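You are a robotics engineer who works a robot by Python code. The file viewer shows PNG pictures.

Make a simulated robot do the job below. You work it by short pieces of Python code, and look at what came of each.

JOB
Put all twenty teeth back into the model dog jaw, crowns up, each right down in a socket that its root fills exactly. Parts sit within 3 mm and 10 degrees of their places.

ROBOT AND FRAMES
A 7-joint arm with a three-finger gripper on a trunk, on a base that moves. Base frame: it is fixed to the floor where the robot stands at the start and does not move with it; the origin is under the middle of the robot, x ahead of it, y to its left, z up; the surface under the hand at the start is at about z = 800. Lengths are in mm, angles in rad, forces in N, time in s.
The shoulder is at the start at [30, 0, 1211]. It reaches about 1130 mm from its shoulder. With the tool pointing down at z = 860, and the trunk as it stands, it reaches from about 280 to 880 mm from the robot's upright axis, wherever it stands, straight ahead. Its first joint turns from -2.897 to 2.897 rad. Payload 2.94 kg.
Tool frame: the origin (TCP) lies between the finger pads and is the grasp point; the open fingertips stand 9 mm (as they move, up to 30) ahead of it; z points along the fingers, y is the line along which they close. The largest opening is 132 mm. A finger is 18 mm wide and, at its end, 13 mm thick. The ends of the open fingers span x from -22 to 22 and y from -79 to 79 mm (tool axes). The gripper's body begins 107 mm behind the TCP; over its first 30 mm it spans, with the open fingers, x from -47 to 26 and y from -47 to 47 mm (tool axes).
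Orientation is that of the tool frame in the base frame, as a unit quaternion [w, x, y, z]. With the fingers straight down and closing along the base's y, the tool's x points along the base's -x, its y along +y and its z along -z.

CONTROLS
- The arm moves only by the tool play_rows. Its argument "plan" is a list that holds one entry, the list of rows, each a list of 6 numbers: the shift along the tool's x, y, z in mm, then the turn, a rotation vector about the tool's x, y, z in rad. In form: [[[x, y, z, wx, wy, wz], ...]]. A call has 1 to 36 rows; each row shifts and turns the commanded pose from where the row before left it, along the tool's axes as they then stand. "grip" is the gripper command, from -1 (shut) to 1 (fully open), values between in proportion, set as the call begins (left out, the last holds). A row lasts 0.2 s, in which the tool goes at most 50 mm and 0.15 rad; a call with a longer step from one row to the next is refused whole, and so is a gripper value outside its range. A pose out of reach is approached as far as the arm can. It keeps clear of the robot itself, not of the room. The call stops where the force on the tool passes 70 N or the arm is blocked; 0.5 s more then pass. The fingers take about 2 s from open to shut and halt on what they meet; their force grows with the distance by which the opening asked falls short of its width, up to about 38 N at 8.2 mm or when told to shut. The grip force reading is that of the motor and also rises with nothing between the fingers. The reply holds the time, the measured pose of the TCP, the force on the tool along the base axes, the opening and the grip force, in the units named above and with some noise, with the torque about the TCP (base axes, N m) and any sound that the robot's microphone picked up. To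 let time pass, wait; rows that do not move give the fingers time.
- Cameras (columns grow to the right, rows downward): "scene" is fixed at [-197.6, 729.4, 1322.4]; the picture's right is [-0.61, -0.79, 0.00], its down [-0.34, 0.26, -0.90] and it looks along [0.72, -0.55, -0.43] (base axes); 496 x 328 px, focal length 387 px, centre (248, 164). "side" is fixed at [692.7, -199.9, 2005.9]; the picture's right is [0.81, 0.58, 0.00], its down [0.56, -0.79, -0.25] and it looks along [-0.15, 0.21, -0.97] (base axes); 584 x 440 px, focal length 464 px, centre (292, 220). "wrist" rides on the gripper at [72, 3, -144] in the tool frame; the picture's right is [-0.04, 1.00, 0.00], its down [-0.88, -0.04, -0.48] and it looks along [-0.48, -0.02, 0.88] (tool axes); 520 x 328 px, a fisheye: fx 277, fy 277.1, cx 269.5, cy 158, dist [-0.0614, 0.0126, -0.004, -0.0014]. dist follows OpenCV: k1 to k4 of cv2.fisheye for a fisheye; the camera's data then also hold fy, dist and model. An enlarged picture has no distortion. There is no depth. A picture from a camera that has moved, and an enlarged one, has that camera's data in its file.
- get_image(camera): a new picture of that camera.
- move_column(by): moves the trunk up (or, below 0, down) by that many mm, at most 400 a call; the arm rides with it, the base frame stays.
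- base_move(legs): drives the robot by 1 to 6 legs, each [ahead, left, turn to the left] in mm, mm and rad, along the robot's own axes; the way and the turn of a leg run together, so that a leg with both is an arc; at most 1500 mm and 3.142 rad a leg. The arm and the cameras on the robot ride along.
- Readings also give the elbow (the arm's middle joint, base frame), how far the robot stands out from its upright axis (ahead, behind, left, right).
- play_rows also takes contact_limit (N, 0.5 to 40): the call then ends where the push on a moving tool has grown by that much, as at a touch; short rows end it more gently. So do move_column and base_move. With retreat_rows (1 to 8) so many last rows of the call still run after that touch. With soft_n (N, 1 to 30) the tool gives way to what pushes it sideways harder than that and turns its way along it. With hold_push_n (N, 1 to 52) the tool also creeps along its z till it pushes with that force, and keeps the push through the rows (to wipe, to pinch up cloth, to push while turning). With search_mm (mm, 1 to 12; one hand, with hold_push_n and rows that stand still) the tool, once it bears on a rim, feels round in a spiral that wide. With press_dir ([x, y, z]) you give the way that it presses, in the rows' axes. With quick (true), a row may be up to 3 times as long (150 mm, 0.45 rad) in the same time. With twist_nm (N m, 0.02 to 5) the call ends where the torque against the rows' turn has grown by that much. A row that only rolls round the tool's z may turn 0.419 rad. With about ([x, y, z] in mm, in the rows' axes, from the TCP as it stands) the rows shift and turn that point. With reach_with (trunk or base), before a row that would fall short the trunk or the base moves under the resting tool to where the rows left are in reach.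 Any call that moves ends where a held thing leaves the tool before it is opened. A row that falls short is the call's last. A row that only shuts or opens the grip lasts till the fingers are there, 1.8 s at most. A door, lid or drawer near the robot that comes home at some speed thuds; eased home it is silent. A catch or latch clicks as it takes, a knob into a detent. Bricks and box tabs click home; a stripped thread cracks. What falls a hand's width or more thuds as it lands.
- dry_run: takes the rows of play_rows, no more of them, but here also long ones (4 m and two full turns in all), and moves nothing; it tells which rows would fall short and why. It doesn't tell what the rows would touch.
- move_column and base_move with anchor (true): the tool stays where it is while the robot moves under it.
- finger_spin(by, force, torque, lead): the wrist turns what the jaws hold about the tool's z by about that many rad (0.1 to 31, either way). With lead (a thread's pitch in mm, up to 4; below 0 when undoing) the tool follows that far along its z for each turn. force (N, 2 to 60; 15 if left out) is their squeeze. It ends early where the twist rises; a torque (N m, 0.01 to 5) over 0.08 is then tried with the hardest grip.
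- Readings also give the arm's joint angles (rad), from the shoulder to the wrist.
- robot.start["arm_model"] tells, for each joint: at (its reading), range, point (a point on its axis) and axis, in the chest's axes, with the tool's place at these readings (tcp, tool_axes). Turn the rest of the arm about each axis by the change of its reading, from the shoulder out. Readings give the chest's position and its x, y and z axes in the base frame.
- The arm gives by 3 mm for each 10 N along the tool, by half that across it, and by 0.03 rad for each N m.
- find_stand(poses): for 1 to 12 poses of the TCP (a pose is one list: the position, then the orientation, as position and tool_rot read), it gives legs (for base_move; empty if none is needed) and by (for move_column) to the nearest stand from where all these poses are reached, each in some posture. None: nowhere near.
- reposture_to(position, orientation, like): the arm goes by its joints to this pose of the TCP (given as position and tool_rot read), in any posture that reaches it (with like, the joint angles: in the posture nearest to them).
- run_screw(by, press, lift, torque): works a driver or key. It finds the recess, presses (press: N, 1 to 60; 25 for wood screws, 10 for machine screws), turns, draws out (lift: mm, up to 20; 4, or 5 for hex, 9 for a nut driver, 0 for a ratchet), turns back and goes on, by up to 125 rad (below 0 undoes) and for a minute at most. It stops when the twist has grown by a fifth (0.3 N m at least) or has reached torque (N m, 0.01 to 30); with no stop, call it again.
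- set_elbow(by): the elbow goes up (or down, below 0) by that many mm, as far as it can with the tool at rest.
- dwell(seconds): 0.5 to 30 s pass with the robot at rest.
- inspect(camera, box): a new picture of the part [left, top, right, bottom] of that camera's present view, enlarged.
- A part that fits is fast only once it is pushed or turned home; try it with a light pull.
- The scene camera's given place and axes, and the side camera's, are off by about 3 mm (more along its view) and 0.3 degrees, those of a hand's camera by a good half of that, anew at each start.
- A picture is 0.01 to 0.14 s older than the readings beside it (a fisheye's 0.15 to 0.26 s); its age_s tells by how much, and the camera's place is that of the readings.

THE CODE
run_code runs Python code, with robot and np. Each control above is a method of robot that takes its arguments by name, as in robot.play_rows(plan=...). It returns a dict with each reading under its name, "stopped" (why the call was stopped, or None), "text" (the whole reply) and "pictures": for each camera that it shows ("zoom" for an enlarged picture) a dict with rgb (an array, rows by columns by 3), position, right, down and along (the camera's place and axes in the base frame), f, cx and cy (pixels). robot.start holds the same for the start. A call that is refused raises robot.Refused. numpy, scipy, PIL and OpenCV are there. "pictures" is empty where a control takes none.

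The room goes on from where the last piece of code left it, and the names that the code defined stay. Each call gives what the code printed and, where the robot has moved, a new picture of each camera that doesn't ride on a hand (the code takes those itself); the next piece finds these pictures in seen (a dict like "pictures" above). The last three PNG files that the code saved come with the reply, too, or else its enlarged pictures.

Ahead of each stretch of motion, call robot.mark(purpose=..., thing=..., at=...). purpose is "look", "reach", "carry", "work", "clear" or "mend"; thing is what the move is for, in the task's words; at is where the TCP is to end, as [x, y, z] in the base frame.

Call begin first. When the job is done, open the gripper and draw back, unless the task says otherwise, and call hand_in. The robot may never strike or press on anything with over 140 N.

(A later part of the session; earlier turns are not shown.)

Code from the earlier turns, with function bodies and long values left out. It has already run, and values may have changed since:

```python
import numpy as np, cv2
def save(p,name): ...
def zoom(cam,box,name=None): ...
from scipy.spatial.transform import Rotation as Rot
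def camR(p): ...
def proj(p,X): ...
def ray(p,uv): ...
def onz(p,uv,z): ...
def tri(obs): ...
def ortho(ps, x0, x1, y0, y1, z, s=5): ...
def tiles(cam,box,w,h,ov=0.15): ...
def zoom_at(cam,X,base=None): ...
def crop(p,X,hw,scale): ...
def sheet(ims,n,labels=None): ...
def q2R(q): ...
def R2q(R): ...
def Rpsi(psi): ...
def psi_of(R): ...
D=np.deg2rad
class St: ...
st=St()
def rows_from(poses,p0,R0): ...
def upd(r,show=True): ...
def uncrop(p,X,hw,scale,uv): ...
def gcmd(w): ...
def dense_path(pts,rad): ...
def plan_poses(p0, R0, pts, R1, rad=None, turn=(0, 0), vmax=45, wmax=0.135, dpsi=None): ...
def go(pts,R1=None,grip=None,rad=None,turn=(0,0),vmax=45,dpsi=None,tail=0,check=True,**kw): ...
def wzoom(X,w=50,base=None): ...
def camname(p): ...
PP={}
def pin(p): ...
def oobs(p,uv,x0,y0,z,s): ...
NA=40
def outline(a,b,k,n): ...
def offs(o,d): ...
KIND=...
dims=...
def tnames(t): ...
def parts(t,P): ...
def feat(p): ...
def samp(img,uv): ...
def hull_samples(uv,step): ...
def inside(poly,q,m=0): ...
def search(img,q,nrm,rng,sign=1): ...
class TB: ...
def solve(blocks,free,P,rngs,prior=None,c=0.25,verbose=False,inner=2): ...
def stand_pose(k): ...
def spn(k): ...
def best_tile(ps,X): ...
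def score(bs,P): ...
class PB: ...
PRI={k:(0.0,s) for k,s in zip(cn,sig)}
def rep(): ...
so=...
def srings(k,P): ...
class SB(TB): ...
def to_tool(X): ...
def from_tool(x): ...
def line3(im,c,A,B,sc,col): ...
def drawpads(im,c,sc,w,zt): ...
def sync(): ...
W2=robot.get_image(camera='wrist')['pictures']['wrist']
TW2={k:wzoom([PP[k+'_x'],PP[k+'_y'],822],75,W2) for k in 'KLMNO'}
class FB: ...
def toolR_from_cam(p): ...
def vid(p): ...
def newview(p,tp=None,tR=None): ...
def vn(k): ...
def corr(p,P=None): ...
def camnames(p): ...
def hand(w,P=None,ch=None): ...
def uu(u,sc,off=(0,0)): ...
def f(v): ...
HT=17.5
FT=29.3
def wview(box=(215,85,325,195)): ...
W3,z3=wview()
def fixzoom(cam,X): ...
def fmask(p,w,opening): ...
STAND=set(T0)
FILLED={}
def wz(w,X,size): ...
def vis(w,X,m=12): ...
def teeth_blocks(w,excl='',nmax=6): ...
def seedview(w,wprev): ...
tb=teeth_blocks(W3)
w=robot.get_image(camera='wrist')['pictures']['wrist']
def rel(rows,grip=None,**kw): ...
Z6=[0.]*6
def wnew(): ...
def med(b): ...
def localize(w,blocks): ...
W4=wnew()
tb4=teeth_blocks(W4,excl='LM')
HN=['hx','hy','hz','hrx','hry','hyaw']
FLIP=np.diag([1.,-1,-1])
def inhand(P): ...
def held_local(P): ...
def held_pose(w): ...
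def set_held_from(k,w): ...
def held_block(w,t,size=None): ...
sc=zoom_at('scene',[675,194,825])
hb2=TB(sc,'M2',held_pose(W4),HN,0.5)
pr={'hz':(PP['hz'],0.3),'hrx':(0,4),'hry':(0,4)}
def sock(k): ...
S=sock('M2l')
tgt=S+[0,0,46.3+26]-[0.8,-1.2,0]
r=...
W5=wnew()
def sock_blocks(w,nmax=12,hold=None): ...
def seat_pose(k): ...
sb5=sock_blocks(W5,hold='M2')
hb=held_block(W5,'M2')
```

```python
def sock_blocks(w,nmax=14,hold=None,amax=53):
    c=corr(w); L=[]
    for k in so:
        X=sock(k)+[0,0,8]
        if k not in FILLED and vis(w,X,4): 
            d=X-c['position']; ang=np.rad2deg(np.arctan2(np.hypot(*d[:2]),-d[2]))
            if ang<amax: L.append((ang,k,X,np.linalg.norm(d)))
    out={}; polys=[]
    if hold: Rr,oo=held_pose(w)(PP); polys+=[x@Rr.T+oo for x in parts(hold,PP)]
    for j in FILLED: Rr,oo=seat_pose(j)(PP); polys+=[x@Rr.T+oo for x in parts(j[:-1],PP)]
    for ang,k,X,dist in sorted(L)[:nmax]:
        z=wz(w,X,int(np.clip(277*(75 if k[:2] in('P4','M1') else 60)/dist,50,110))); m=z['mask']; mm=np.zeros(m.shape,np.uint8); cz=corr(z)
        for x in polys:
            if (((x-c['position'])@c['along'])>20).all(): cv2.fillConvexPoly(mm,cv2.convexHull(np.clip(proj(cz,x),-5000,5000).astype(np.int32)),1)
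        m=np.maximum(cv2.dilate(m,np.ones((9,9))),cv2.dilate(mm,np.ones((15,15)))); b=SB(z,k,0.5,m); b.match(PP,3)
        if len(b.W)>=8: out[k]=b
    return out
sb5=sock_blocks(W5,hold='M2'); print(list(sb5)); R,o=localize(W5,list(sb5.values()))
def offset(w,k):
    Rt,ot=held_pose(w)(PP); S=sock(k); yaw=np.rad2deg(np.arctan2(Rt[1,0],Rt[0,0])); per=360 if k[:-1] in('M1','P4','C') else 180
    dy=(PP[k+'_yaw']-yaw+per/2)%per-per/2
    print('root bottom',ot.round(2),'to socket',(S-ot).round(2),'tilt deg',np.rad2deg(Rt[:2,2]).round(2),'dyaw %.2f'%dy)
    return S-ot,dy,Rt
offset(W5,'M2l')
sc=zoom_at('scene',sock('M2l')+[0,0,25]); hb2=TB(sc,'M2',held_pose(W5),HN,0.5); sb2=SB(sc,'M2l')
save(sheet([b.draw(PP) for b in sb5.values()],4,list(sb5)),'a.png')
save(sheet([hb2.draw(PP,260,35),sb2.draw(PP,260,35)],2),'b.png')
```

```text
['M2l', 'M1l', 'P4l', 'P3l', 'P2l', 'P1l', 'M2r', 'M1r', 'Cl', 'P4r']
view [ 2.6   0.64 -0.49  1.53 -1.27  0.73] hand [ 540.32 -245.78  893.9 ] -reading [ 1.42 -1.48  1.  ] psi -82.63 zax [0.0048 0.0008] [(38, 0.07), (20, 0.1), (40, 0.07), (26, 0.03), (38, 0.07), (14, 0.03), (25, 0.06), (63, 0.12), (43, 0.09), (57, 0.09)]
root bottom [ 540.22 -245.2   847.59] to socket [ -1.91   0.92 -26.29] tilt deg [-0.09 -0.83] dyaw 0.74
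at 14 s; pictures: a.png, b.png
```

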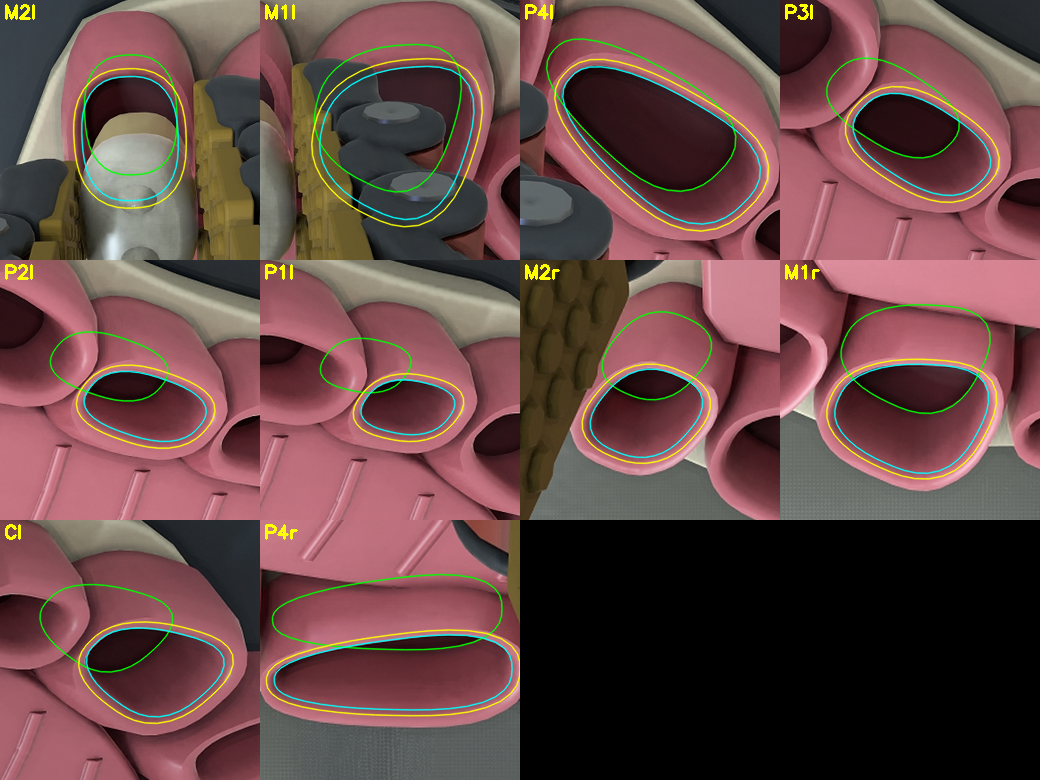

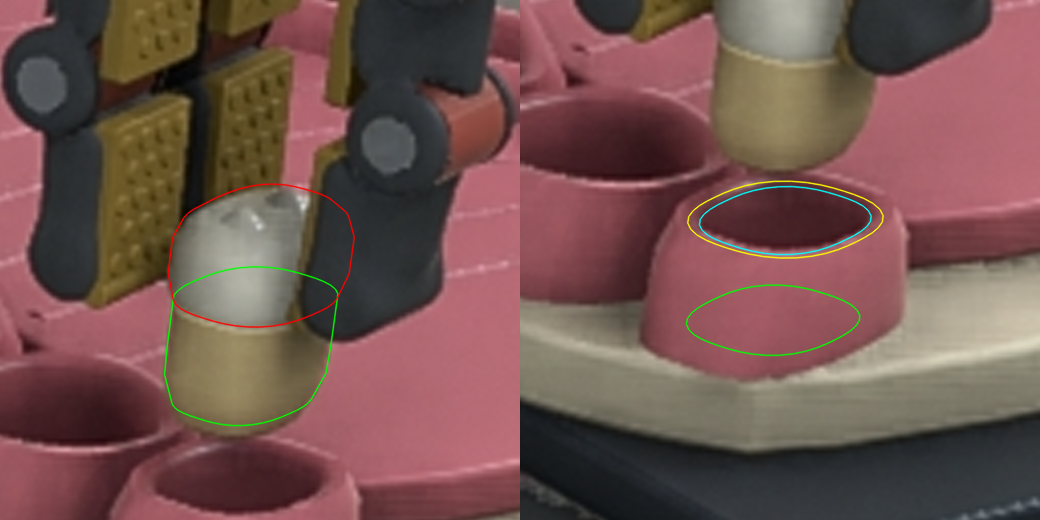

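```python
def wrows(steps,dpsi=0.0):
    # world steps -> tool rows (turn about the vertical in the first row)
    poses=[]; p=st.cp.copy(); R1=Rot.from_rotvec([0,0,dpsi])*st.cR
    for d in steps: p=p+np.array(d,float); poses.append((p.copy(),R1))
    return rows_from(poses,st.cp,st.cR)
d,dy,Rt=offset(W5,'M2l'); sync(); p0=st.p.copy()
steps=[[d[0],d[1],-3],[0,0,-4],[0,0,-3],[0,0,-3],[0,0,-3],[0,0,-3],[0,0,-3],[0,0,-2],[0,0,-1.5],[0,0,0],[0,0,0]]
r=rel(wrows(steps,D(0.5)),contact_limit=6); print(r['text']); print(st.p-p0)
W6=wnew(); sb6=sock_blocks(W6,hold='M2'); sb6.pop('M2l',None); R,o=localize(W6,list(sb6.values()))
hb=held_block(W6,'M2'); solve([hb],HN,PP,[2,1.5,1,0.7],pr); print({k:round(float(PP[k]),2) for k in HN},med(hb)); offset(W6,'M2l')
sc=zoom_at('scene',sock('M2l')+[0,0,25]); hb2=TB(sc,'M2',held_pose(W6),HN,0.5)
save(sheet([hb.draw(PP,260,25),hb2.draw(PP,260,35)],2),'a.png')
```

```text
root bottom [ 540.22 -245.2   847.59] to socket [ -1.91   0.92 -26.29] tilt deg [-0.09 -0.83] dyaw 0.74
t 16.1 p [ 537.2 -243.   868. ] psi -82.62 z-axis [ 0.0071 -0.001 ] F [1.8, -1.2, 1.0] open 20.2 gf 11.5 stop None
t: 16.1
position: [537.2, -243.0, 868.0]
tool_rot: [0.003, 0.66, 0.751, 0.002]
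wrist_force: [1.8, -1.2, 1.0]
mean force: [2.16, -1.53, 1.77]
ft_torque: [-0.03, -0.07, 0.0]
opening: 20.2
grasp_force: 11.5
joint angles: [0.45, 0.478, 0.588, 1.567, 0.003, 0.496, 0.986]
elbow: [316.9, -139.0, 1481.3]
joints allow a turn about the tool's z of: [1.92, -3.84]
trunk travel left (down, up): [-275.0, 265.0]
robot x, y, heading: [0.2, 1.7, 0.001]
stands out: [600.0, 270.0, 271.0, 303.0]
chest position: [7.0, -1.5, 1210.1]
chest axes: [[1.0, 0.0, -0.0049], [0.0, 1.0, 0.0013], [0.0049, -0.0013, 1.0]]
[ -1.7   1.3 -24.9]
view [ 1.3  -0.32  0.01 -0.27 -0.71  0.31] hand [ 537.98 -244.19  869.11] -reading [ 0.78 -1.19  1.11] psi -82.69 zax [ 0.006  -0.0005] [(5, 0.12), (15, 0.11), (19, 0.03), (33, 0.04)]
{'hx': 0.16, 'hy': -0.15, 'hz': 25.91, 'hrx': -0.11, 'hry': -6.8, 'hyaw': 0.27} (70, 0.11)
root bottom [ 538.44 -246.48  822.84] to socket [-0.13  2.2  -1.54] tilt deg [-1.31  6.75] dyaw -0.52
at 16 s; pictures: scene, side, a.png
```

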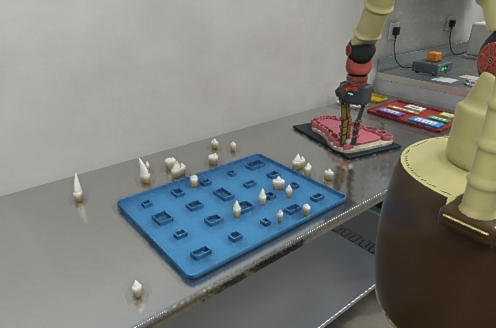

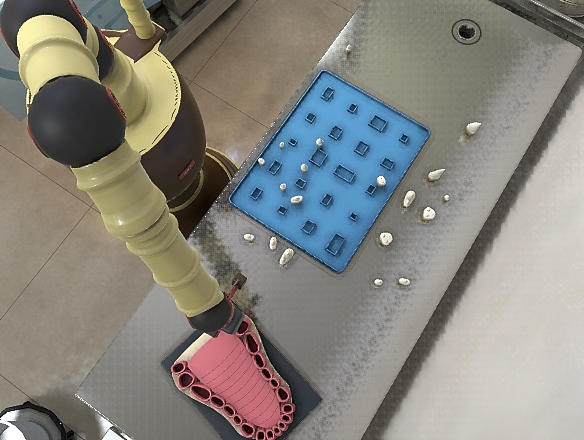

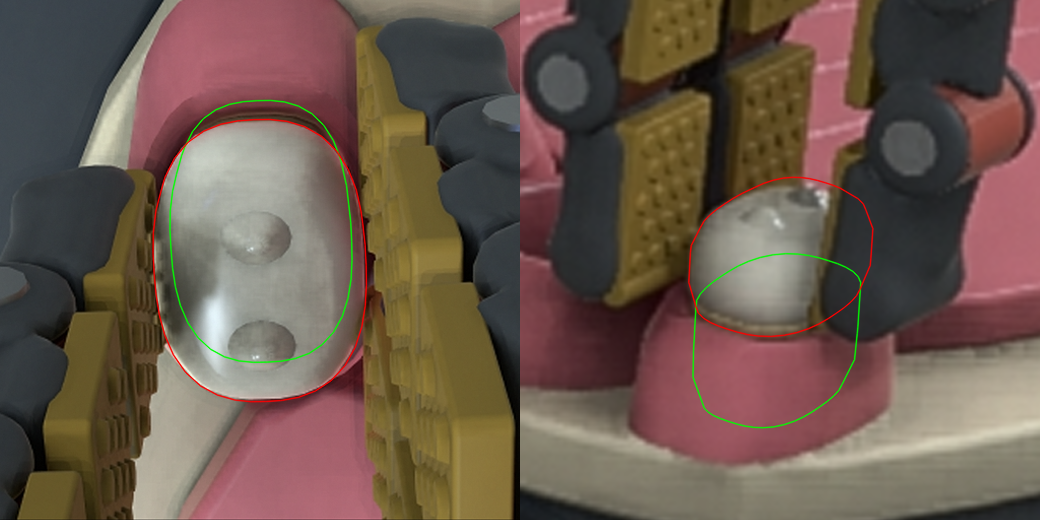

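```python
p0=st.p.copy()
r=rel(wrows([[0.3,-0.2,-1],[0,0,-0.8],[0,0,-0.7],[0,0,-0.5],[0,0,0],[0,0,0]]),contact_limit=4); print(r.get('mean force'),st.p-p0)
W7=wnew(); sb7=sock_blocks(W7,hold='M2'); sb7.pop('M2l',None); R,o=localize(W7,list(sb7.values()))
PP['hry']=0.; hb=held_block(W7,'M2')
sc=zoom_at('scene',sock('M2l')+[0,0,25]); hb2=TB(sc,'M2',held_pose(W7),HN,0.5); offset(W7,'M2l')
save(sheet([hb.draw(PP,260,25),hb2.draw(PP,260,35)],2),'a.png')
```

```text
t 17.4 p [ 537.3 -243.1  868. ] psi -82.62 z-axis [0.0041 0.0017] F [0.8, -0.5, 0.0] open 20.2 gf 11.1 stop stopped in row 4: the force on the tool changed by as much as was asked; the commanded pose now lies on the row's line, as far along as the tool got
t: 17.4
position: [537.3, -243.1, 868.0]
tool_rot: [0.001, 0.66, 0.751, 0.002]
wrist_force: [0.8, -0.5, 0.0]
ft_torque: [-0.01, -0.08, -0.02]
opening: 20.2
grasp_force: 11.1
joint angles: [0.45, 0.482, 0.588, 1.566, 0.005, 0.501, 0.986]
elbow: [316.6, -137.4, 1480.7]
joints allow a turn about the tool's z of: [1.92, -3.84]
trunk travel left (down, up): [-275.0, 265.0]
robot x, y, heading: [0.2, 1.7, 0.001]
stands out: [601.0, 270.0, 271.0, 304.0]
chest position: [6.8, -1.3, 1210.0]
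chest axes: [[1.0, 0.0, -0.0048], [0.0, 1.0, 0.0011], [0.0048, -0.0011, 1.0]]
stopped in row 4: the force on the tool changed by as much as was asked; the commanded pose now lies on the row's line, as far along as the tool got
None [ 0.1 -0.1  0. ]
view [ 1.55 -1.1  -0.18 -0.57 -0.8   0.2 ] hand [ 538.08 -244.34  869.21] -reading [ 0.78 -1.24  1.21] psi -82.66 zax [0.0031 0.0033] [(5, 0.08), (15, 0.1), (19, 0.04), (33, 0.04)]
root bottom [ 538.1  -244.04  822.8 ] to socket [ 0.21 -0.24 -1.49] tilt deg [-0.28 -0.21] dyaw -0.59
at 17 s; pictures: scene, side, a.png
```

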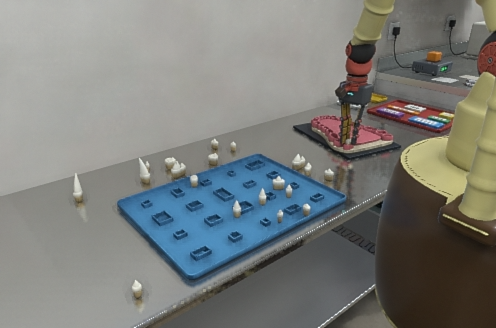

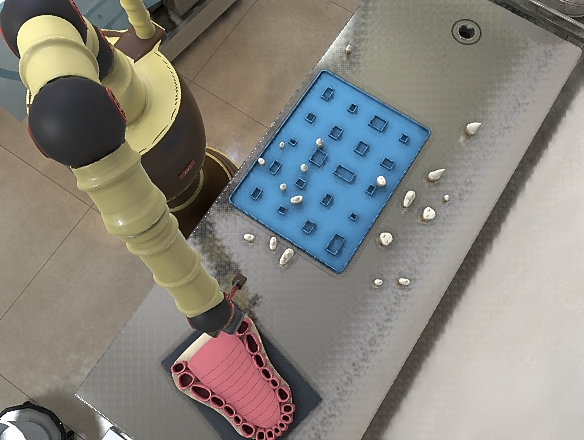

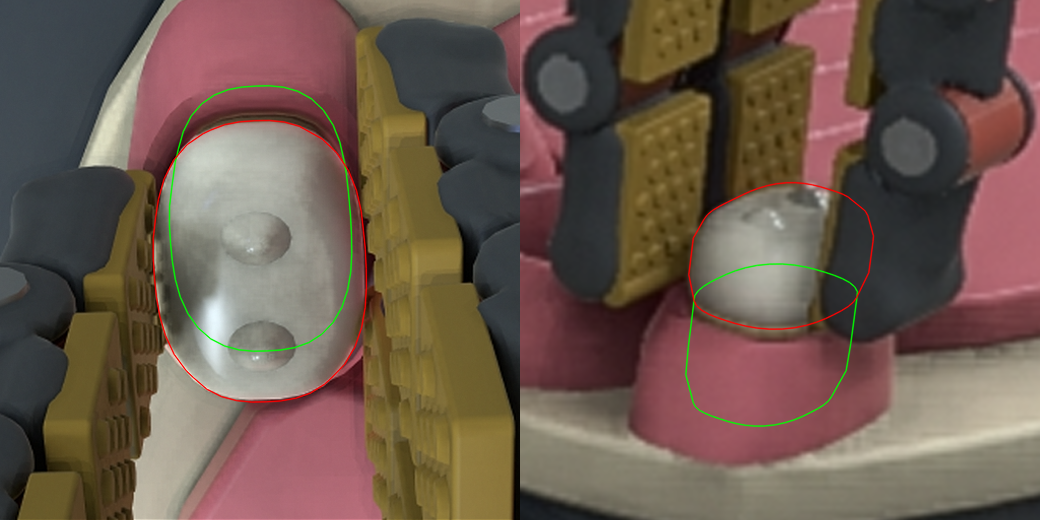

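```python
ZSEAT=822.3
def mark_filled(k,flip=0):
    FILLED[k]=True; PP.update({k+'T_x':PP[k+'_x'],k+'T_y':PP[k+'_y'],k+'T_z':ZSEAT,k+'T_yaw':PP[k+'_yaw'],k+'T_rx':0.,k+'T_ry':0.})
def obstacles(excl=()):
    out={}
    for k in STAND:
        if k not in excl: R,o=stand_pose(k)(PP); out[k]=np.vstack(parts(KIND[k],PP))@R.T+o
    for k in FILLED:
        if k not in excl: R,o=seat_pose(k)(PP); out[k]=np.vstack(parts(k[:-1],PP)[1:])@R.T+o
    return out
def boxdist(x,lo,hi): return np.linalg.norm(np.maximum(np.maximum(lo-x,x-hi),0),axis=1).min()
def clearance(poses,opening,hold=None,excl=(),shift=0):
    ob=obstacles(excl); best={}; h=opening/2
    boxes=[(np.array([xc-9,min(sy*h,sy*(h+16)),-107]),np.array([xc+9,max(sy*h,sy*(h+16)),30])) for xc,sy in((0,-1),(13,1),(-13,1))]
    if hold: Rt,ot=held_local(PP); hp=np.vstack(parts(hold,PP)[:2])@Rt.T+ot
    for (pa,Ra),(pb,Rb) in zip(poses[:-1],poses[1:]):
        n=int(np.linalg.norm(pb-pa)/5)+1
        for t in (np.arange(n)+1)/n:
            p=pa+(pb-pa)*t+shift; R=Ra*Rot.from_rotvec((Ra.inv()*Rb).as_rotvec()*t); M=R.as_matrix()
            for k,X in ob.items():
                if np.hypot(*(X[0,:2]-p[:2]))>90: continue
                x=(X-p)@M; d=min(boxdist(x,lo,hi) for lo,hi in boxes)
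                if hold: d=min(d,np.linalg.norm(x[::2,None]-hp[None,::3],axis=2).min())
                best[k]=min(best.get(k,1e9),d)
    return {k:round(float(v),1) for k,v in sorted(best.items(),key=lambda kv:kv[1])[:4]}
def collar(t): return offs(outline(PP[t+'.a'],PP[t+'.b'],PP[t+'.k'],PP['n']),PP['c1'])
def gripinfo(t):
    o=collar(t)
    if t[0]=='I': return 0.0,2*o[:,0].max()
    if t in('M1','P4','C'):
        u=np.linspace(-.95,.95,400); y=PP[t+'.b']*(1-np.abs(u)**PP['n'])**(1/PP['n'])*(1+PP[t+'.k']*u); return float(u[y.argmax()]*PP[t+'.a']),2*(y.max()+PP['c1'])
    return 0.0,2*o[:,1].max()
for t in dims: print(t,np.round(gripinfo(t),1),end='; ')
def grasp_point(k):
    R,o=stand_pose(k)(PP); return o+R@[gripinfo(KIND[k])[0],0,HT+FT]
def near(a,ref,per): return a+per*np.round((ref-a)/per)
def grasp_psi(k,ref):
    return near(PP[k+'_yaw']-(90 if KIND[k][0]=='I' else 0),ref,180)
NAME=dict(M2='small molar',M1='big molar',P4='carnassial tooth',P3='third premolar',P2='second premolar',P1='first premolar',C='canine',I3='outer incisor',I2='middle incisor',I1='central incisor')
st.psi=np.rad2deg(psi_of(st.R)); st.off=np.array([0.8,-1.3,0.6])
def travel(tgt,psi,zt,up,down,opening,hold=None,excl=(),minclear=2.0,tail=1):
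    # tgt: hand position in the map frame
    sync(); t=np.array(tgt)-st.off; cur=near(np.rad2deg(psi_of(st.R)),st.psi,360)
    pts=[np.r_[st.p[:2],zt],np.r_[t[:2],zt],t]; rad=[(zt-st.p[2]-up,70),(70,zt-t[2]-down)]
    poses=plan_poses(st.cp,st.cR,pts,Rpsi(D(psi)),rad,(up+5,down+8),dpsi=D(psi-cur))
    cl=clearance([(st.cp,st.cR)]+poses,opening,hold,excl,st.off); print('clearance',cl)
    assert not cl or min(cl.values())>minclear,cl
    # ease the last stretch
    (pa,Ra),(pb,Rb)=poses[-2],poses[-1]
    if np.linalg.norm(pb-pa)>9: poses.insert(-1,(pb+(pa-pb)*0.3,Rb))
    rows=rows_from(poses,st.cp,st.cR)+[Z6]*tail; assert len(rows)<=36,len(rows)
    tx=robot.dry_run(plan=[rows])['text']; assert 'every row is in reach' in tx,tx
    r=robot.play_rows(plan=[rows]); upd(r); st.cp,st.cR=poses[-1]; st.psi=psi
    print('  rows',len(rows),'err',(st.p-st.cp).round(2),'q7',r['joint angles'][6])
    if r['stopped']: print(r['text']); raise RuntimeError('stopped')
    return r
def release(k,nxt=None,extra=6):
    w=st.r['opening']+extra
    if nxt: w=max(w,gripinfo(KIND[nxt])[1]+12)
    robot.mark(purpose='clear',thing=NAME[k[:-1]]+' in its socket',at=[float(v) for v in st.p])
    r=rel([Z6],grip=w); assert r['opening']>w-2.0,r['opening']
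    mark_filled(k)
ALLV=[]
def reach(k,ref,up=22,zt=925):
    psi=grasp_psi(k,ref); g=grasp_point(k)
    robot.mark(purpose='reach',thing=NAME[KIND[k]],at=[float(v) for v in g])
    travel(g,psi,zt,up,max(24,PP.get(KIND[k]+'.0h',30)-12),st.r['opening'],minclear=1.5)
    return look_pick(k)
def look_pick(k):
    w=wnew(); tb=teeth_blocks(w,nmax=7); R,o=localize(w,list(tb.values())); ALLV.append((w,tb)); st.w=w; st.tb=tb
    P=dict(PP); b=tb[k]; solve([b],spn(k),P,[1.5,1,0.7],inner=2); print('map shift of',k,[round(float(P[n]-PP[n]),2) for n in spn(k)],med(b))
    for n in spn(k): PP[n]=P[n]
    d=grasp_point(k)-o; dpsi=grasp_psi(k,st.psi)-near(np.rad2deg(psi_of(Rot.from_matrix(R))),st.psi,360); st.d=R.T@d; st.dpsi=dpsi
    print('to go (tool)',st.d.round(2),'dpsi %.2f'%dpsi); st.off=0.5*st.off+0.5*(o-st.p); st.img=[b.draw(PP,200,26)]
STAND.discard('L')
release('M2l','K')
reach('K',-30); save(sheet(st.img,1),'a.png')
```

```text
M2 [ 0.  20.1]; M1 [ 5.2 33.2]; P4 [ 8.8 22.9]; P3 [ 0. 17.]; P2 [ 0.  14.6]; P1 [ 0.  13.4]; C [ 5.3 20.2]; I3 [ 0.  19.4]; I2 [ 0.  16.6]; I1 [ 0.  14.2]; t 18.1 p [ 536.7 -243.5  868.3] psi -82.62 z-axis [0.0013 0.0015] F [-0.1, 0.9, 0.0] open 32.6 gf 0.4 stop None
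clearance {'M2l': 5.6, 'K': 6.3, 'O': 39.2, 'C': 46.9}
t 22.4 p [643.4 277.1 850.3] psi -29.43 z-axis [0. 0.] F [-0.1, 0.3, 0.3] open 32.6 gf 0.0 stop None
  rows 17 err [-1.56 -0.6  -0.28] q7 0.937
view [ 0.82 -1.73 -0.9  -0.45 -0.4   1.43] hand [643.59 277.35 850.85] -reading [0.19 0.25 0.55] psi -29.53 zax [0.0007 0.0013] [(112, 0.09), (31, 0.09), (229, 0.1), (0, None), (0, None)]
map shift of K [-0.01, -0.0, -0.15] (112, 0.09)
to go (tool) [-2.34  0.23 -0.33] dpsi -0.48
at 22 s; pictures: scene, side, a.png
```

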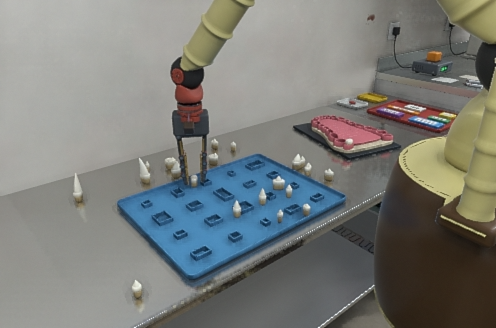

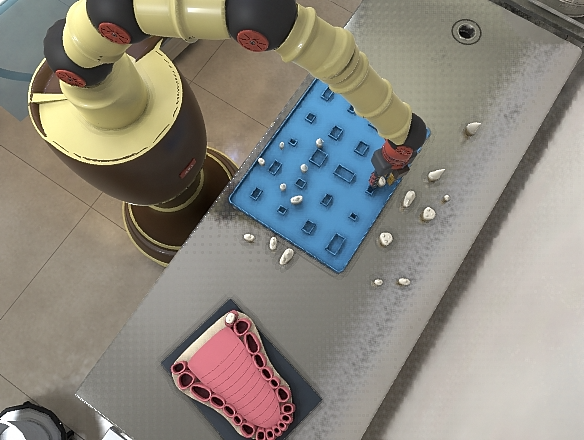

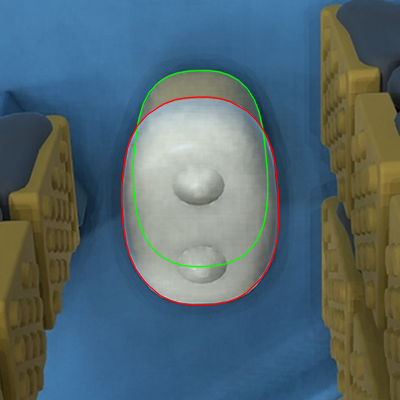

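```python
class CB(TB):
    # seated tooth: only the white part is matched
    def match(s,P,rng):
        TB.match(s,P,rng); k=s.A>=4*NA
        s.A,s.B,s.T,s.E,s.N,s.W=[x[k] for x in (s.A,s.B,s.T,s.E,s.N,s.W)]
def tn(k): return [k+'T_'+s for s in('x','y','z','yaw','rx','ry')]
def seat_mask(p,k):
    c=corr(p); mm=np.zeros(p['rgb'].shape[:2],np.uint8)
    for j in FILLED:
        if j!=k and np.hypot(*(sock(j)-sock(k))[:2])<130:
            Rr,oo=seat_pose(j)(PP)
            for x in parts(j[:-1],PP)[1:]:
                X=x@Rr.T+oo
                if (((X-c['position'])@c['along'])>20).all(): cv2.fillConvexPoly(mm,cv2.convexHull(np.clip(proj(c,X),-5000,5000).astype(np.int32)),1)
    return cv2.dilate(mm,np.ones((3,3))).astype(np.float32)
def check_seat(k,keep=True):
    X=sock(k)+[0,0,24]; bs=[]
    for cam in('side','scene'):
        p=zoom_at(cam,X); bs.append(CB(p,k[:-1],seat_pose(k),tn(k),1.0,seat_mask(p,k)))
    P=dict(PP); pr={k+'T_rx':(0,1.),k+'T_ry':(0,1.),k+'T_z':(ZSEAT,3),k+'T_yaw':(PP[k+'_yaw'],8),k+'T_x':(PP[k+'_x'],2),k+'T_y':(PP[k+'_y'],2)}
    solve(bs,tn(k),P,[2.5,1.5,1,0.8],pr)
    print('seat',k,'dx %.1f dy %.1f z %.1f dyaw %.1f tilt %.1f %.1f'%(P[k+'T_x']-PP[k+'_x'],P[k+'T_y']-PP[k+'_y'],P[k+'T_z'],P[k+'T_yaw']-PP[k+'_yaw'],P[k+'T_rx'],P[k+'T_ry']),[len(b.W) for b in bs])
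    return [b.draw(P,200,30) for b in bs]
def jaw_shift():
    bs=[SB(zoom_at('side',sock(k)+[0,0,8]),k) for k in ('M1r','P4l','Cr','Cl','P3r','M1l') if k not in FILLED]
    P=dict(PP); P['dx']=P['dy']=0.
    if bs: solve(bs,['dx','dy'],P,[2,1,0.8]); print('jaw shift %.2f %.2f'%(P['dx'],P['dy']),[len(b.W) for b in bs])
imgs=check_seat('M2l'); jaw_shift()
def close(k,short=3.6):
    t=KIND[k]; d=st.d.copy(); rows=[]
    dp=-D(st.dpsi) if abs(st.dpsi)>1.5 else 0.0
    if abs(d[0])>0.9 or abs(d[1])>0.6 or abs(d[2])>0.9 or dp: rows=[[d[0],d[1],d[2],0,0,dp],Z6]
    w=gripinfo(t)[1]-short
    r=rel(rows+[Z6]*(4 if rows else 2),grip=w)
    wv=wnew(); tb=teeth_blocks(wv,excl=k)
    if sum(len(b.match(PP,3) or b.W) for b in tb.values())>150: localize(wv,list(tb.values()))
    else: seedview(wv,st.w); print('few landmarks')
    set_held_from(k,wv); hz=PP['hz']; hb=held_block(wv,t)
    st.pr={'hz':(hz,0.4),'hrx':(0,3),'hry':(0,3)}
    solve([hb],HN,PP,[2.5,1.5,1,0.7],st.pr); print('in hand',{n:round(float(PP[n]),2) for n in HN},med(hb))
    st.img=[hb.draw(PP,200,26)]; st.held=k; st.w=wv
    assert r['grasp_force']>4,'no grip'
    STAND.discard(k)
def carry(sk,ref,zt=935,hover=24,down=14):
    t=sk[:-1]; per=360 if t in('M1','P4','C') else 180
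    Rt,ot=held_local(PP); Rw=Rpsi(0).as_matrix()@Rt; y0=np.rad2deg(np.arctan2(Rw[1,0],Rw[0,0]))
    psi=near(PP[sk+'_yaw']-y0,ref,per); S=sock(sk); S[2]=ZSEAT
    tgt=S-Rpsi(D(psi)).apply(ot); print('psi',round(psi,1),'tcp',tgt.round(1))
    robot.mark(purpose='carry',thing=NAME[t]+' to its socket',at=[float(v) for v in tgt])
    travel(tgt+[0,0,hover],psi,zt,25,down,st.r['opening'],hold=t,minclear=0.3,tail=2)
    return look_place(sk)
def seat_blocks(w,nmax=6,excl=()):
    c=corr(w); L=[]; out={}
    for k in FILLED:
        X=sock(k)+[0,0,24]
        if vis(w,X,8) and k not in excl: L.append((np.linalg.norm(X-c['position']),k,X))
    for dist,k,X in sorted(L):
        z=wz(w,X,int(np.clip(277*70/dist,50,110))); m=np.maximum(cv2.dilate(z['mask'],np.ones((9,9))),seat_mask(z,k))
        if st.held:
            Rr,oo=held_pose(w)(PP); mm=np.zeros(m.shape,np.uint8)
            for x in parts(KIND[st.held],PP): cv2.fillConvexPoly(mm,cv2.convexHull(np.clip(proj(corr(z),x@Rr.T+oo),-5000,5000).astype(np.int32)),1)
            m=np.maximum(m,cv2.dilate(mm,np.ones((15,15))))
        b=CB(z,k[:-1],seat_pose(k),tn(k),0.1,m); b.match(PP,3)
        if len(b.W)>25: out[k]=b
        if len(out)>=nmax: break
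    return out
def held_mask(hb,w):
    # leave out edges that lie on seated teeth behind the held one
    c=corr(hb.p); mm=np.zeros(hb.mask.shape,np.uint8)
    for j in FILLED:
        Rr,oo=seat_pose(j)(PP)
        for x in parts(j[:-1],PP)[1:]:
            X=x@Rr.T+oo
            if (((X-c['position'])@c['along'])>20).all(): cv2.fillConvexPoly(mm,cv2.convexHull(np.clip(proj(c,X),-5000,5000).astype(np.int32)),1)
    hb.mask=np.maximum(hb.mask,mm)
def look_place(sk):
    t=sk[:-1]; w=wnew(); sb=sock_blocks(w,hold=t); cb=seat_blocks(w); print(list(sb),list(cb))
    if sk in sb: sb[sk].w=2.0
    R,o=localize(w,list(sb.values())+list(cb.values())); ALLV.append((w,sb)); st.w=w; st.off=0.5*st.off+0.5*(o-st.p)
    hb=held_block(w,t); held_mask(hb,w)
    pr=dict(st.pr); pr.update(hrx=(PP['hrx'],1.5),hry=(PP['hry'],1.5),hyaw=(PP['hyaw'],2))
    solve([hb],HN,PP,[2,1.5,1,0.7],pr); print('in hand',{n:round(float(PP[n]),2) for n in HN},med(hb))
    st.d,st.dpsi,st.Rt=offset(w,sk); st.d[2]+=ZSEAT-PP['zf']
    im=hb.draw(PP,200,26)
    c=corr(hb.p); Rr,oo=held_pose(w)(PP); X=oo+Rr@[0,0,20]; mm=((X-c['position'])@c['along'])/c['f']; s_=200/(26/mm); u0=proj(c,X)
    cv2.polylines(im,[(((proj(c,srings(sk,PP)[1])-u0)*s_+200)*16).astype(np.int32)],True,(0,255,255),1,cv2.LINE_AA,4)
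    sc=zoom_at('scene',sock(sk)+[0,0,30]); st.img+=[im,TB(sc,t,held_pose(w),HN).draw(PP,200,35)]
close('K'); carry('M2r',62); save(sheet(imgs+st.img,3),'a.png')
```

```text
seat M2l dx -0.3 dy 0.5 z 822.5 dyaw 0.4 tilt 0.2 0.0 [89, 65]
jaw shift -0.07 0.07 [104, 127, 83, 86, 85, 107]
t 23.7 p [645.  275.7 850.5] psi -29.43 z-axis [-0.0005 -0.0019] F [1.1, 0.6, 0.4] open 20.0 gf 11.3 stop None
view [-0.13 -0.75  0.35 -0.5   0.04  0.19] hand [646.   274.95 850.64] -reading [ 1.   -0.75  0.14] psi -29.44 zax [-0.002 -0.001] [(0, None), (231, 0.1), (0, None), (0, None)]
in hand {'hx': 0.48, 'hy': -0.18, 'hz': 25.79, 'hrx': -0.63, 'hry': -0.1, 'hyaw': 0.24} (76, 0.08)
psi 60.9 tcp [ 506.6 -408.9  868.6]
clearance {'M2l': 39.5, 'C': 42.7, 'O': 42.7, 'B': 77.4}
t 29.1 p [ 503.3 -408.2  891.1] psi 60.67 z-axis [-0.002   0.0035] F [0.0, 0.0, -0.2] open 20.0 gf 11.3 stop None
  rows 22 err [-2.79  0.14 -0.91] q7 -1.775
['M2r', 'M1r', 'P4r', 'P3r', 'P2r', 'P1r', 'M1l', 'P4l', 'Cr'] []
view [-0.87 -1.87  0.11  1.26 -2.98  0.48] hand [ 504.82 -408.46  891.03] -reading [ 1.52 -0.26 -0.07] psi 60.52 zax [-0.002   0.0049] [(31, 0.06), (56, 0.08), (98, 0.09), (57, 0.03), (36, 0.06), (10, 0.01), (60, 0.12), (54, 0.06), (42, 0.09)]
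in hand {'hx': 0.4, 'hy': -0.19, 'hz': 25.8, 'hrx': -0.4, 'hry': 0.63, 'hyaw': 0.09} (72, 0.1)
root bottom [ 504.47 -408.81  844.73] to socket [  1.87  -0.42 -23.43] tilt deg [0.77 0.07] dyaw 0.48
at 29 s; pictures: scene, side, a.png
```

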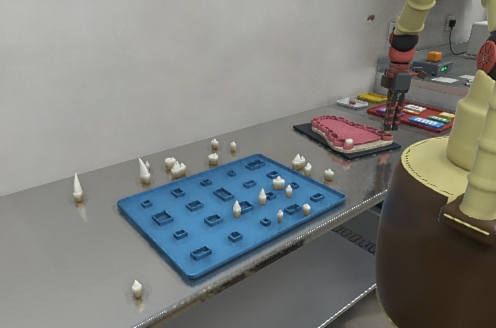

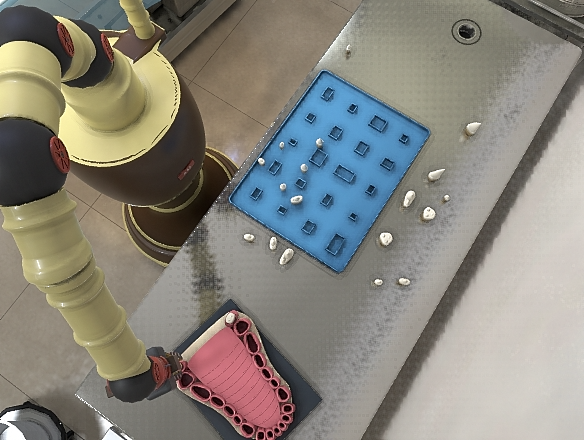

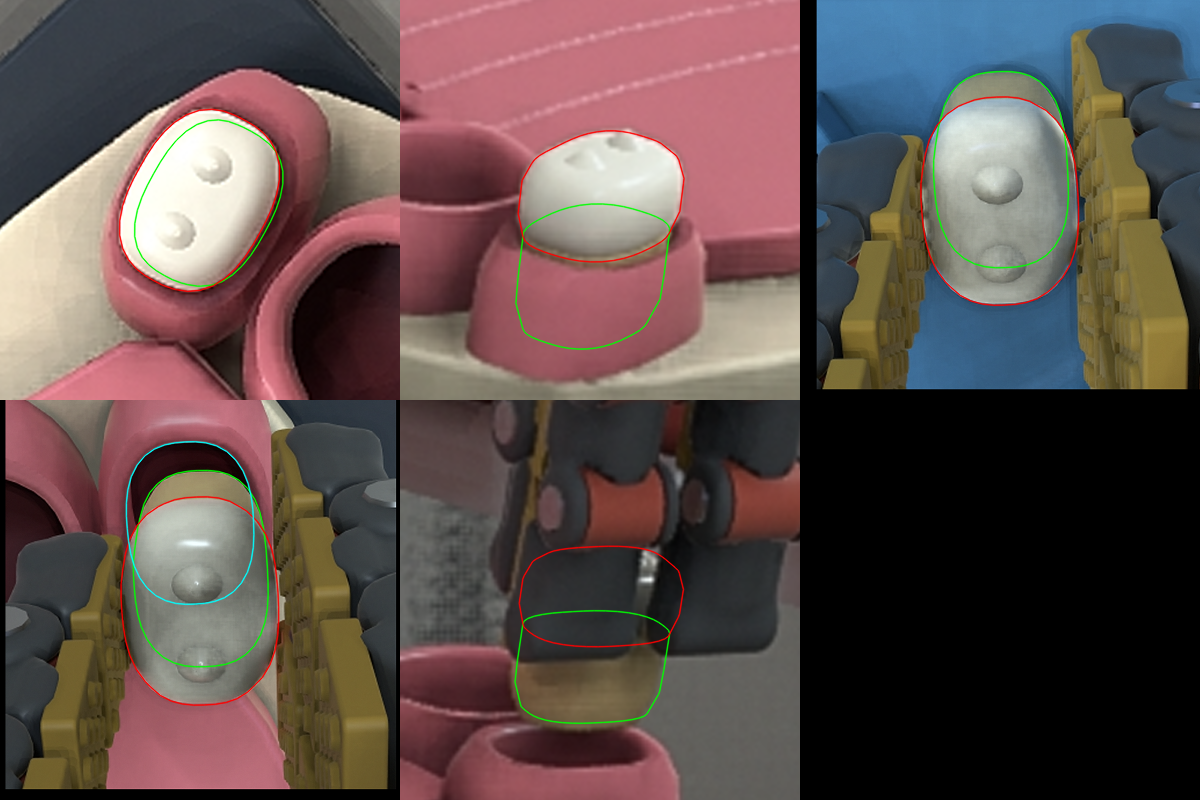

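```python
def insert(sk,limit=5,over=2.2):
    d=st.d.copy(); sync(); p0=st.p.copy(); H=-d[2]; dp=D(st.dpsi) if abs(st.dpsi)>1.0 else 0.0
    first=float(np.clip(H-14.5-4.5,0.5,4)); rest=H-first-2.0; n=int(np.ceil(rest/3.6))
    steps=[[d[0],d[1],-first]]+[[0,0,-rest/n]]*n+[[0,0,-1.6],[0,0,-1.0],[0,0,-0.9],[0,0,-(over-1.5)],[0,0,0]]
    rows=wrows(steps,dp); r=robot.play_rows(plan=[rows],contact_limit=limit); upd(r); sync()
    dz=st.p[2]-p0[2]; print('went',(st.p-p0).round(1),'wanted',d.round(1),'rows',len(rows))
    w=wnew(); sb=sock_blocks(w,hold=sk[:-1]); sb.pop(sk,None); cb=seat_blocks(w)
    seedview(w,st.w); R,o=localize(w,list(sb.values())+list(cb.values()))
    hb=held_block(w,sk[:-1]); hb.__class__=CB; held_mask(hb,w); P=dict(PP)
    solve([hb],['hx','hy','hyaw'],P,[2,1.5,1,0.7],{'hyaw':(PP['hyaw'],2)}); print('in hand now',{n:round(float(P[n]-PP[n]),2) for n in ('hx','hy','hyaw')},med(hb))
    Rt,ot=held_pose(w)(P); print('root bottom - seat',(ot-np.r_[sock(sk)[:2],ZSEAT]).round(2))
    sc=zoom_at('scene',sock(sk)+[0,0,25]); st.img=[hb.draw(P,200,26),TB(sc,sk[:-1],held_pose(w),HN).draw(P,200,35)]; st.w=w
    st.left=ot[2]-ZSEAT; st.left2=dz+H
    return abs(st.left2)<1.8 and st.left<1.8
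print(insert('M2r')); save(sheet(st.img,2),'a.png')
```

```text
t 31.7 p [ 506.7 -408.2  869. ] psi 60.67 z-axis [-0.001   0.0017] F [-2.0, -2.3, 1.3] open 20.0 gf 10.8 stop stopped in row 10: the force on the tool changed by as much as was asked; the commanded pose now lies on the row's line, as far along as the tool got
went [  3.4   0.  -22.1] wanted [  1.9  -0.4 -22.4] rows 11
view [-0.3  -1.57 -1.32 -0.24 -0.5   1.43] hand [ 506.51 -408.48  869.11] -reading [-0.19 -0.28  0.11] psi 60.60 zax [-0.0042 -0.0022] [(38, 0.06), (65, 0.09), (54, 0.05), (32, 0.05)]
in hand now {'hx': -0.04, 'hy': 0.03, 'hyaw': 0.2} (50, 0.12)
root bottom - seat [-0.29  0.12  0.52]
True
at 32 s; pictures: scene, side, a.png
```

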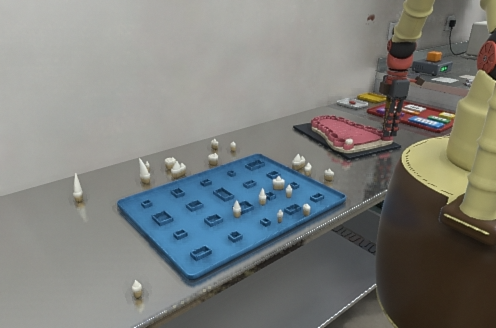

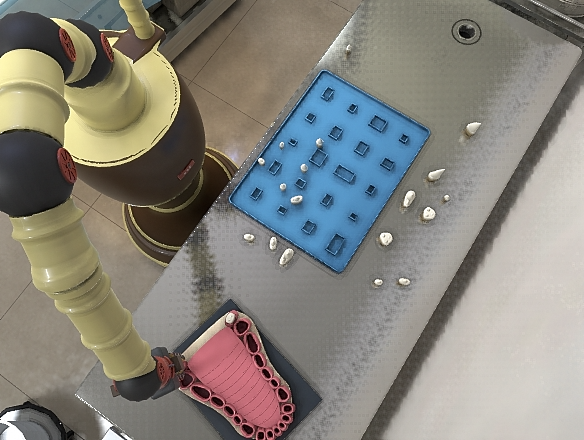

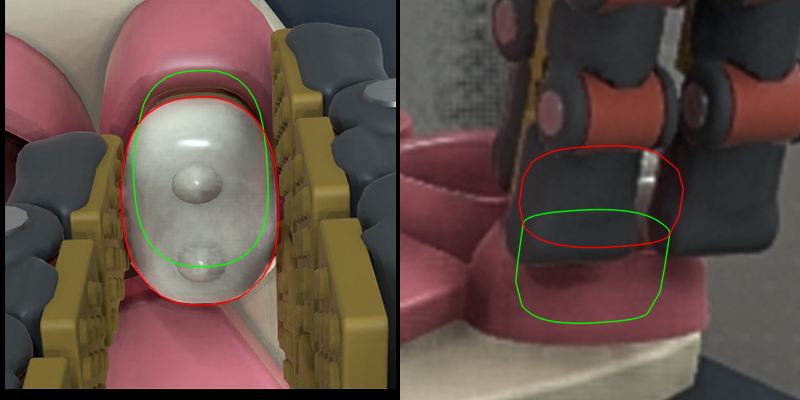

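```python
ZSEAT=822.7; PP['M2lT_z']=ZSEAT
release('M2r','H'); st.held=None
reach('H',0); imgs=check_seat('M2r'); jaw_shift(); save(sheet(st.img+imgs,3),'a.png')
```

```text
t 32.5 p [ 506.1 -407.3  868.5] psi 60.67 z-axis [-0.003   0.0052] F [0.7, 0.7, 0.6] open 26.3 gf 0.0 stop None
clearance {'M2r': 2.9, 'H': 6.4, 'I': 35.2, 'A': 62.6}
t 36.9 p [349.3 135.9 850.8] psi -4.13 z-axis [ 0.0039 -0.0041] F [-0.2, -0.4, -0.2] open 26.3 gf 0.0 stop None
  rows 18 err [-0.95  0.32 -0.12] q7 0.51
view [ 0.86  1.29  0.    1.19 -2.28  0.65] hand [350.32 136.74 850.52] -reading [ 1.02  0.84 -0.28] psi -4.23 zax [ 0.0026 -0.0033] [(81, 0.08), (43, 0.06), (100, 0.08), (0, None), (49, 0.05), (135, 0.09)]
map shift of H [-0.02, -0.05, 0.03] (81, 0.08)
to go (tool) [-1.04 -1.53 -0.65] dpsi -0.05
seat M2r dx -0.1 dy 0.8 z 822.7 dyaw -1.1 tilt 0.7 0.4 [91, 67]
jaw shift -0.06 0.08 [104, 127, 83, 86, 85, 107]
at 37 s; pictures: scene, side, a.png
```

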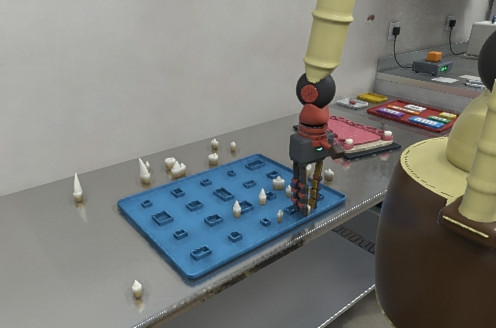

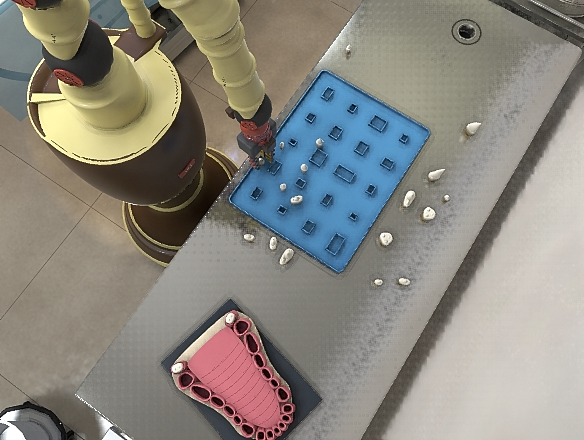

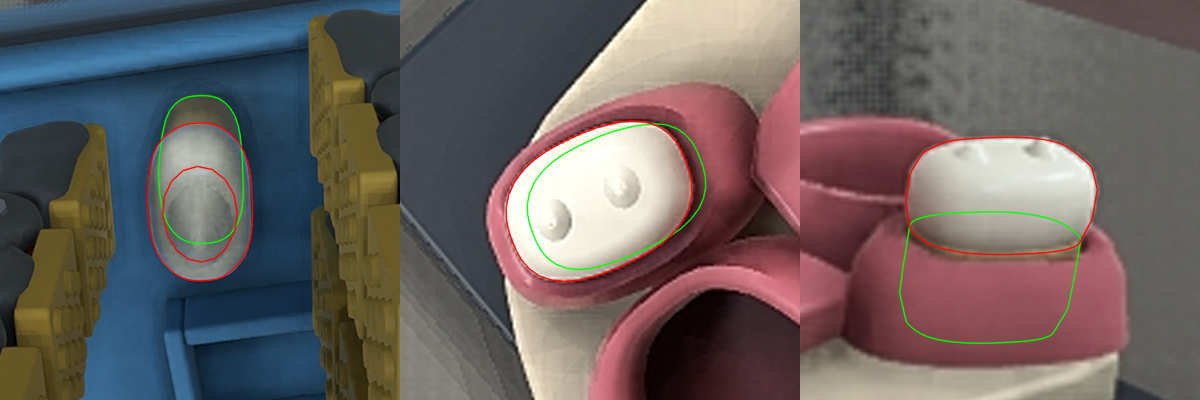

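```python
close('H')
assert abs(PP['hrx'])<4 and abs(PP['hry'])<4 and abs(PP['hx'])<2.5
carry('P1l',0); save(sheet(st.img,3),'a.png')
```

```text
t 38.2 p [350.  134.1 850. ] psi -4.13 z-axis [ 0.0019 -0.0041] F [0.3, 0.3, -0.6] open 13.4 gf 14.9 stop None
view [-0.78  0.6   0.76  0.6  -1.55  1.66] hand [351.39 133.86 850.39] -reading [ 1.39 -0.24  0.39] psi -4.25 zax [ 0.0019 -0.0037] [(55, 0.06), (95, 0.08), (0, None), (63, 0.06), (139, 0.09)]
in hand {'hx': 0.28, 'hy': -0.18, 'hz': 25.47, 'hrx': -3.37, 'hry': 0.85, 'hyaw': 179.05} (49, 0.06)
psi -8.8 tcp [ 714.1 -305.1  868.6]
clearance {'I': 42.6, 'B': 50.8, 'C': 59.8, 'A': 64.3}
t 42.8 p [ 712.8 -306.4  892. ] psi -8.95 z-axis [0.0021 0.0018] F [1.2, 0.1, -0.1] open 13.4 gf 14.2 stop None
  rows 19 err [-0.28 -1.04 -0.65] q7 -0.272
['P3l', 'P2l', 'P1l', 'Cl', 'P3r', 'P2r', 'P1r', 'I3l', 'P4r', 'Cr', 'I3r'] []
view [-0.98 -0.04  0.59  1.25 -1.34 -1.33] hand [ 713.31 -309.02  892.52] -reading [ 0.51 -2.62  0.52] psi -9.03 zax [0.0032 0.0039] [(93, 0.09), (67, 0.06), (11, 0.05), (25, 0.04), (80, 0.03), (55, 0.03), (32, 0.04), (23, 0.05), (133, 0.09), (59, 0.06), (18, 0.03)]
in hand {'hx': 0.26, 'hy': -0.16, 'hz': 25.48, 'hrx': -3.84, 'hry': 1.22, 'hyaw': 179.42} (47, 0.07)
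root bottom [ 712.96 -307.54  846.59] to socket [  0.72   3.51 -25.29] tilt deg [ 0.42 -4.2 ] dyaw -0.18
at 43 s; pictures: scene, side, a.png
```

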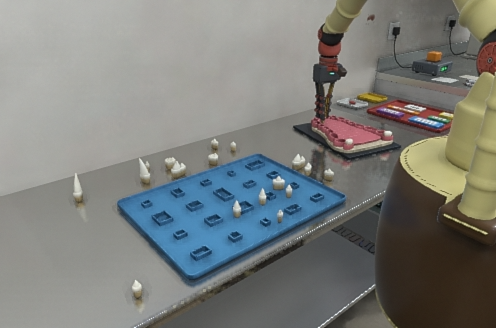

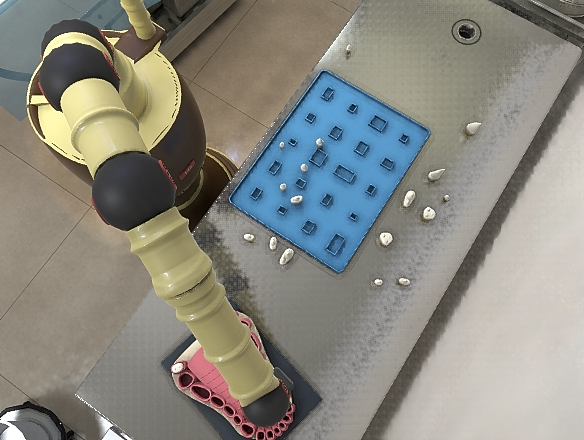

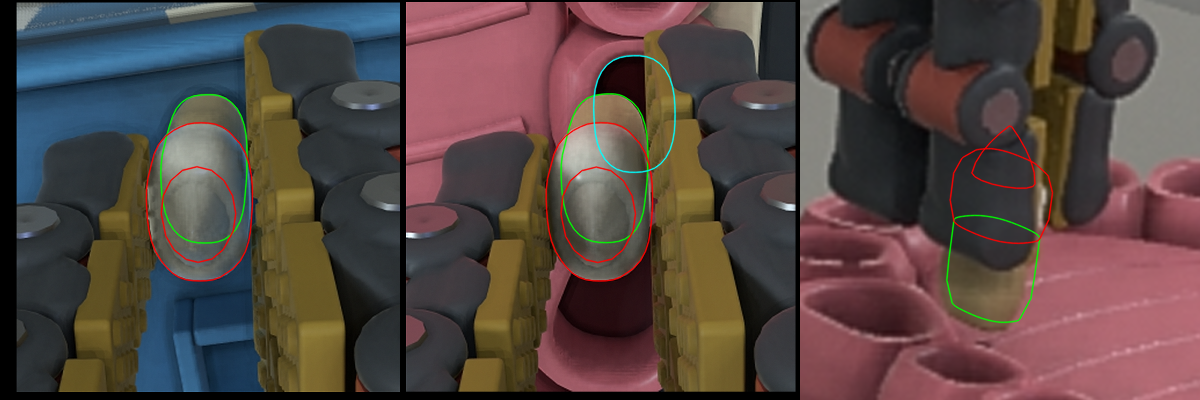

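```python
def bigheld(w,t):
    hb=held_block(w,t,50 if t[0] in 'I' or t=='P1' else 75); R,o=held_pose(w)(PP); c=corr(hb.p); im=hb.p['rgb']
    im=cv2.resize(im,None,fx=1.2,fy=1.2,interpolation=cv2.INTER_CUBIC); g=(255*(im/255.)**0.8).astype(np.uint8); ov=g.copy()
    for i,u in enumerate(hb.uvs(PP)):
        cv2.polylines(ov,[(cv2.convexHull(((u+0.5)*1.2-0.5).astype(np.float32))*16).astype(np.int32)],True,(255,0,0) if i else (0,255,0),1,cv2.LINE_AA,4)
    if t+'.0h' in PP:
        u=(proj(c,o+R@[PP[t+'.0tx'],PP[t+'.0cy'],PP[t+'.0h']])+0.5)*1.2-0.5; cv2.circle(ov,tuple(u.astype(int)),2,(0,0,255),-1)
    return np.hstack([g,ov])
save(bigheld(st.w,'P1'),'a.png')
```

```text
at 43 s; pictures: a.png
```

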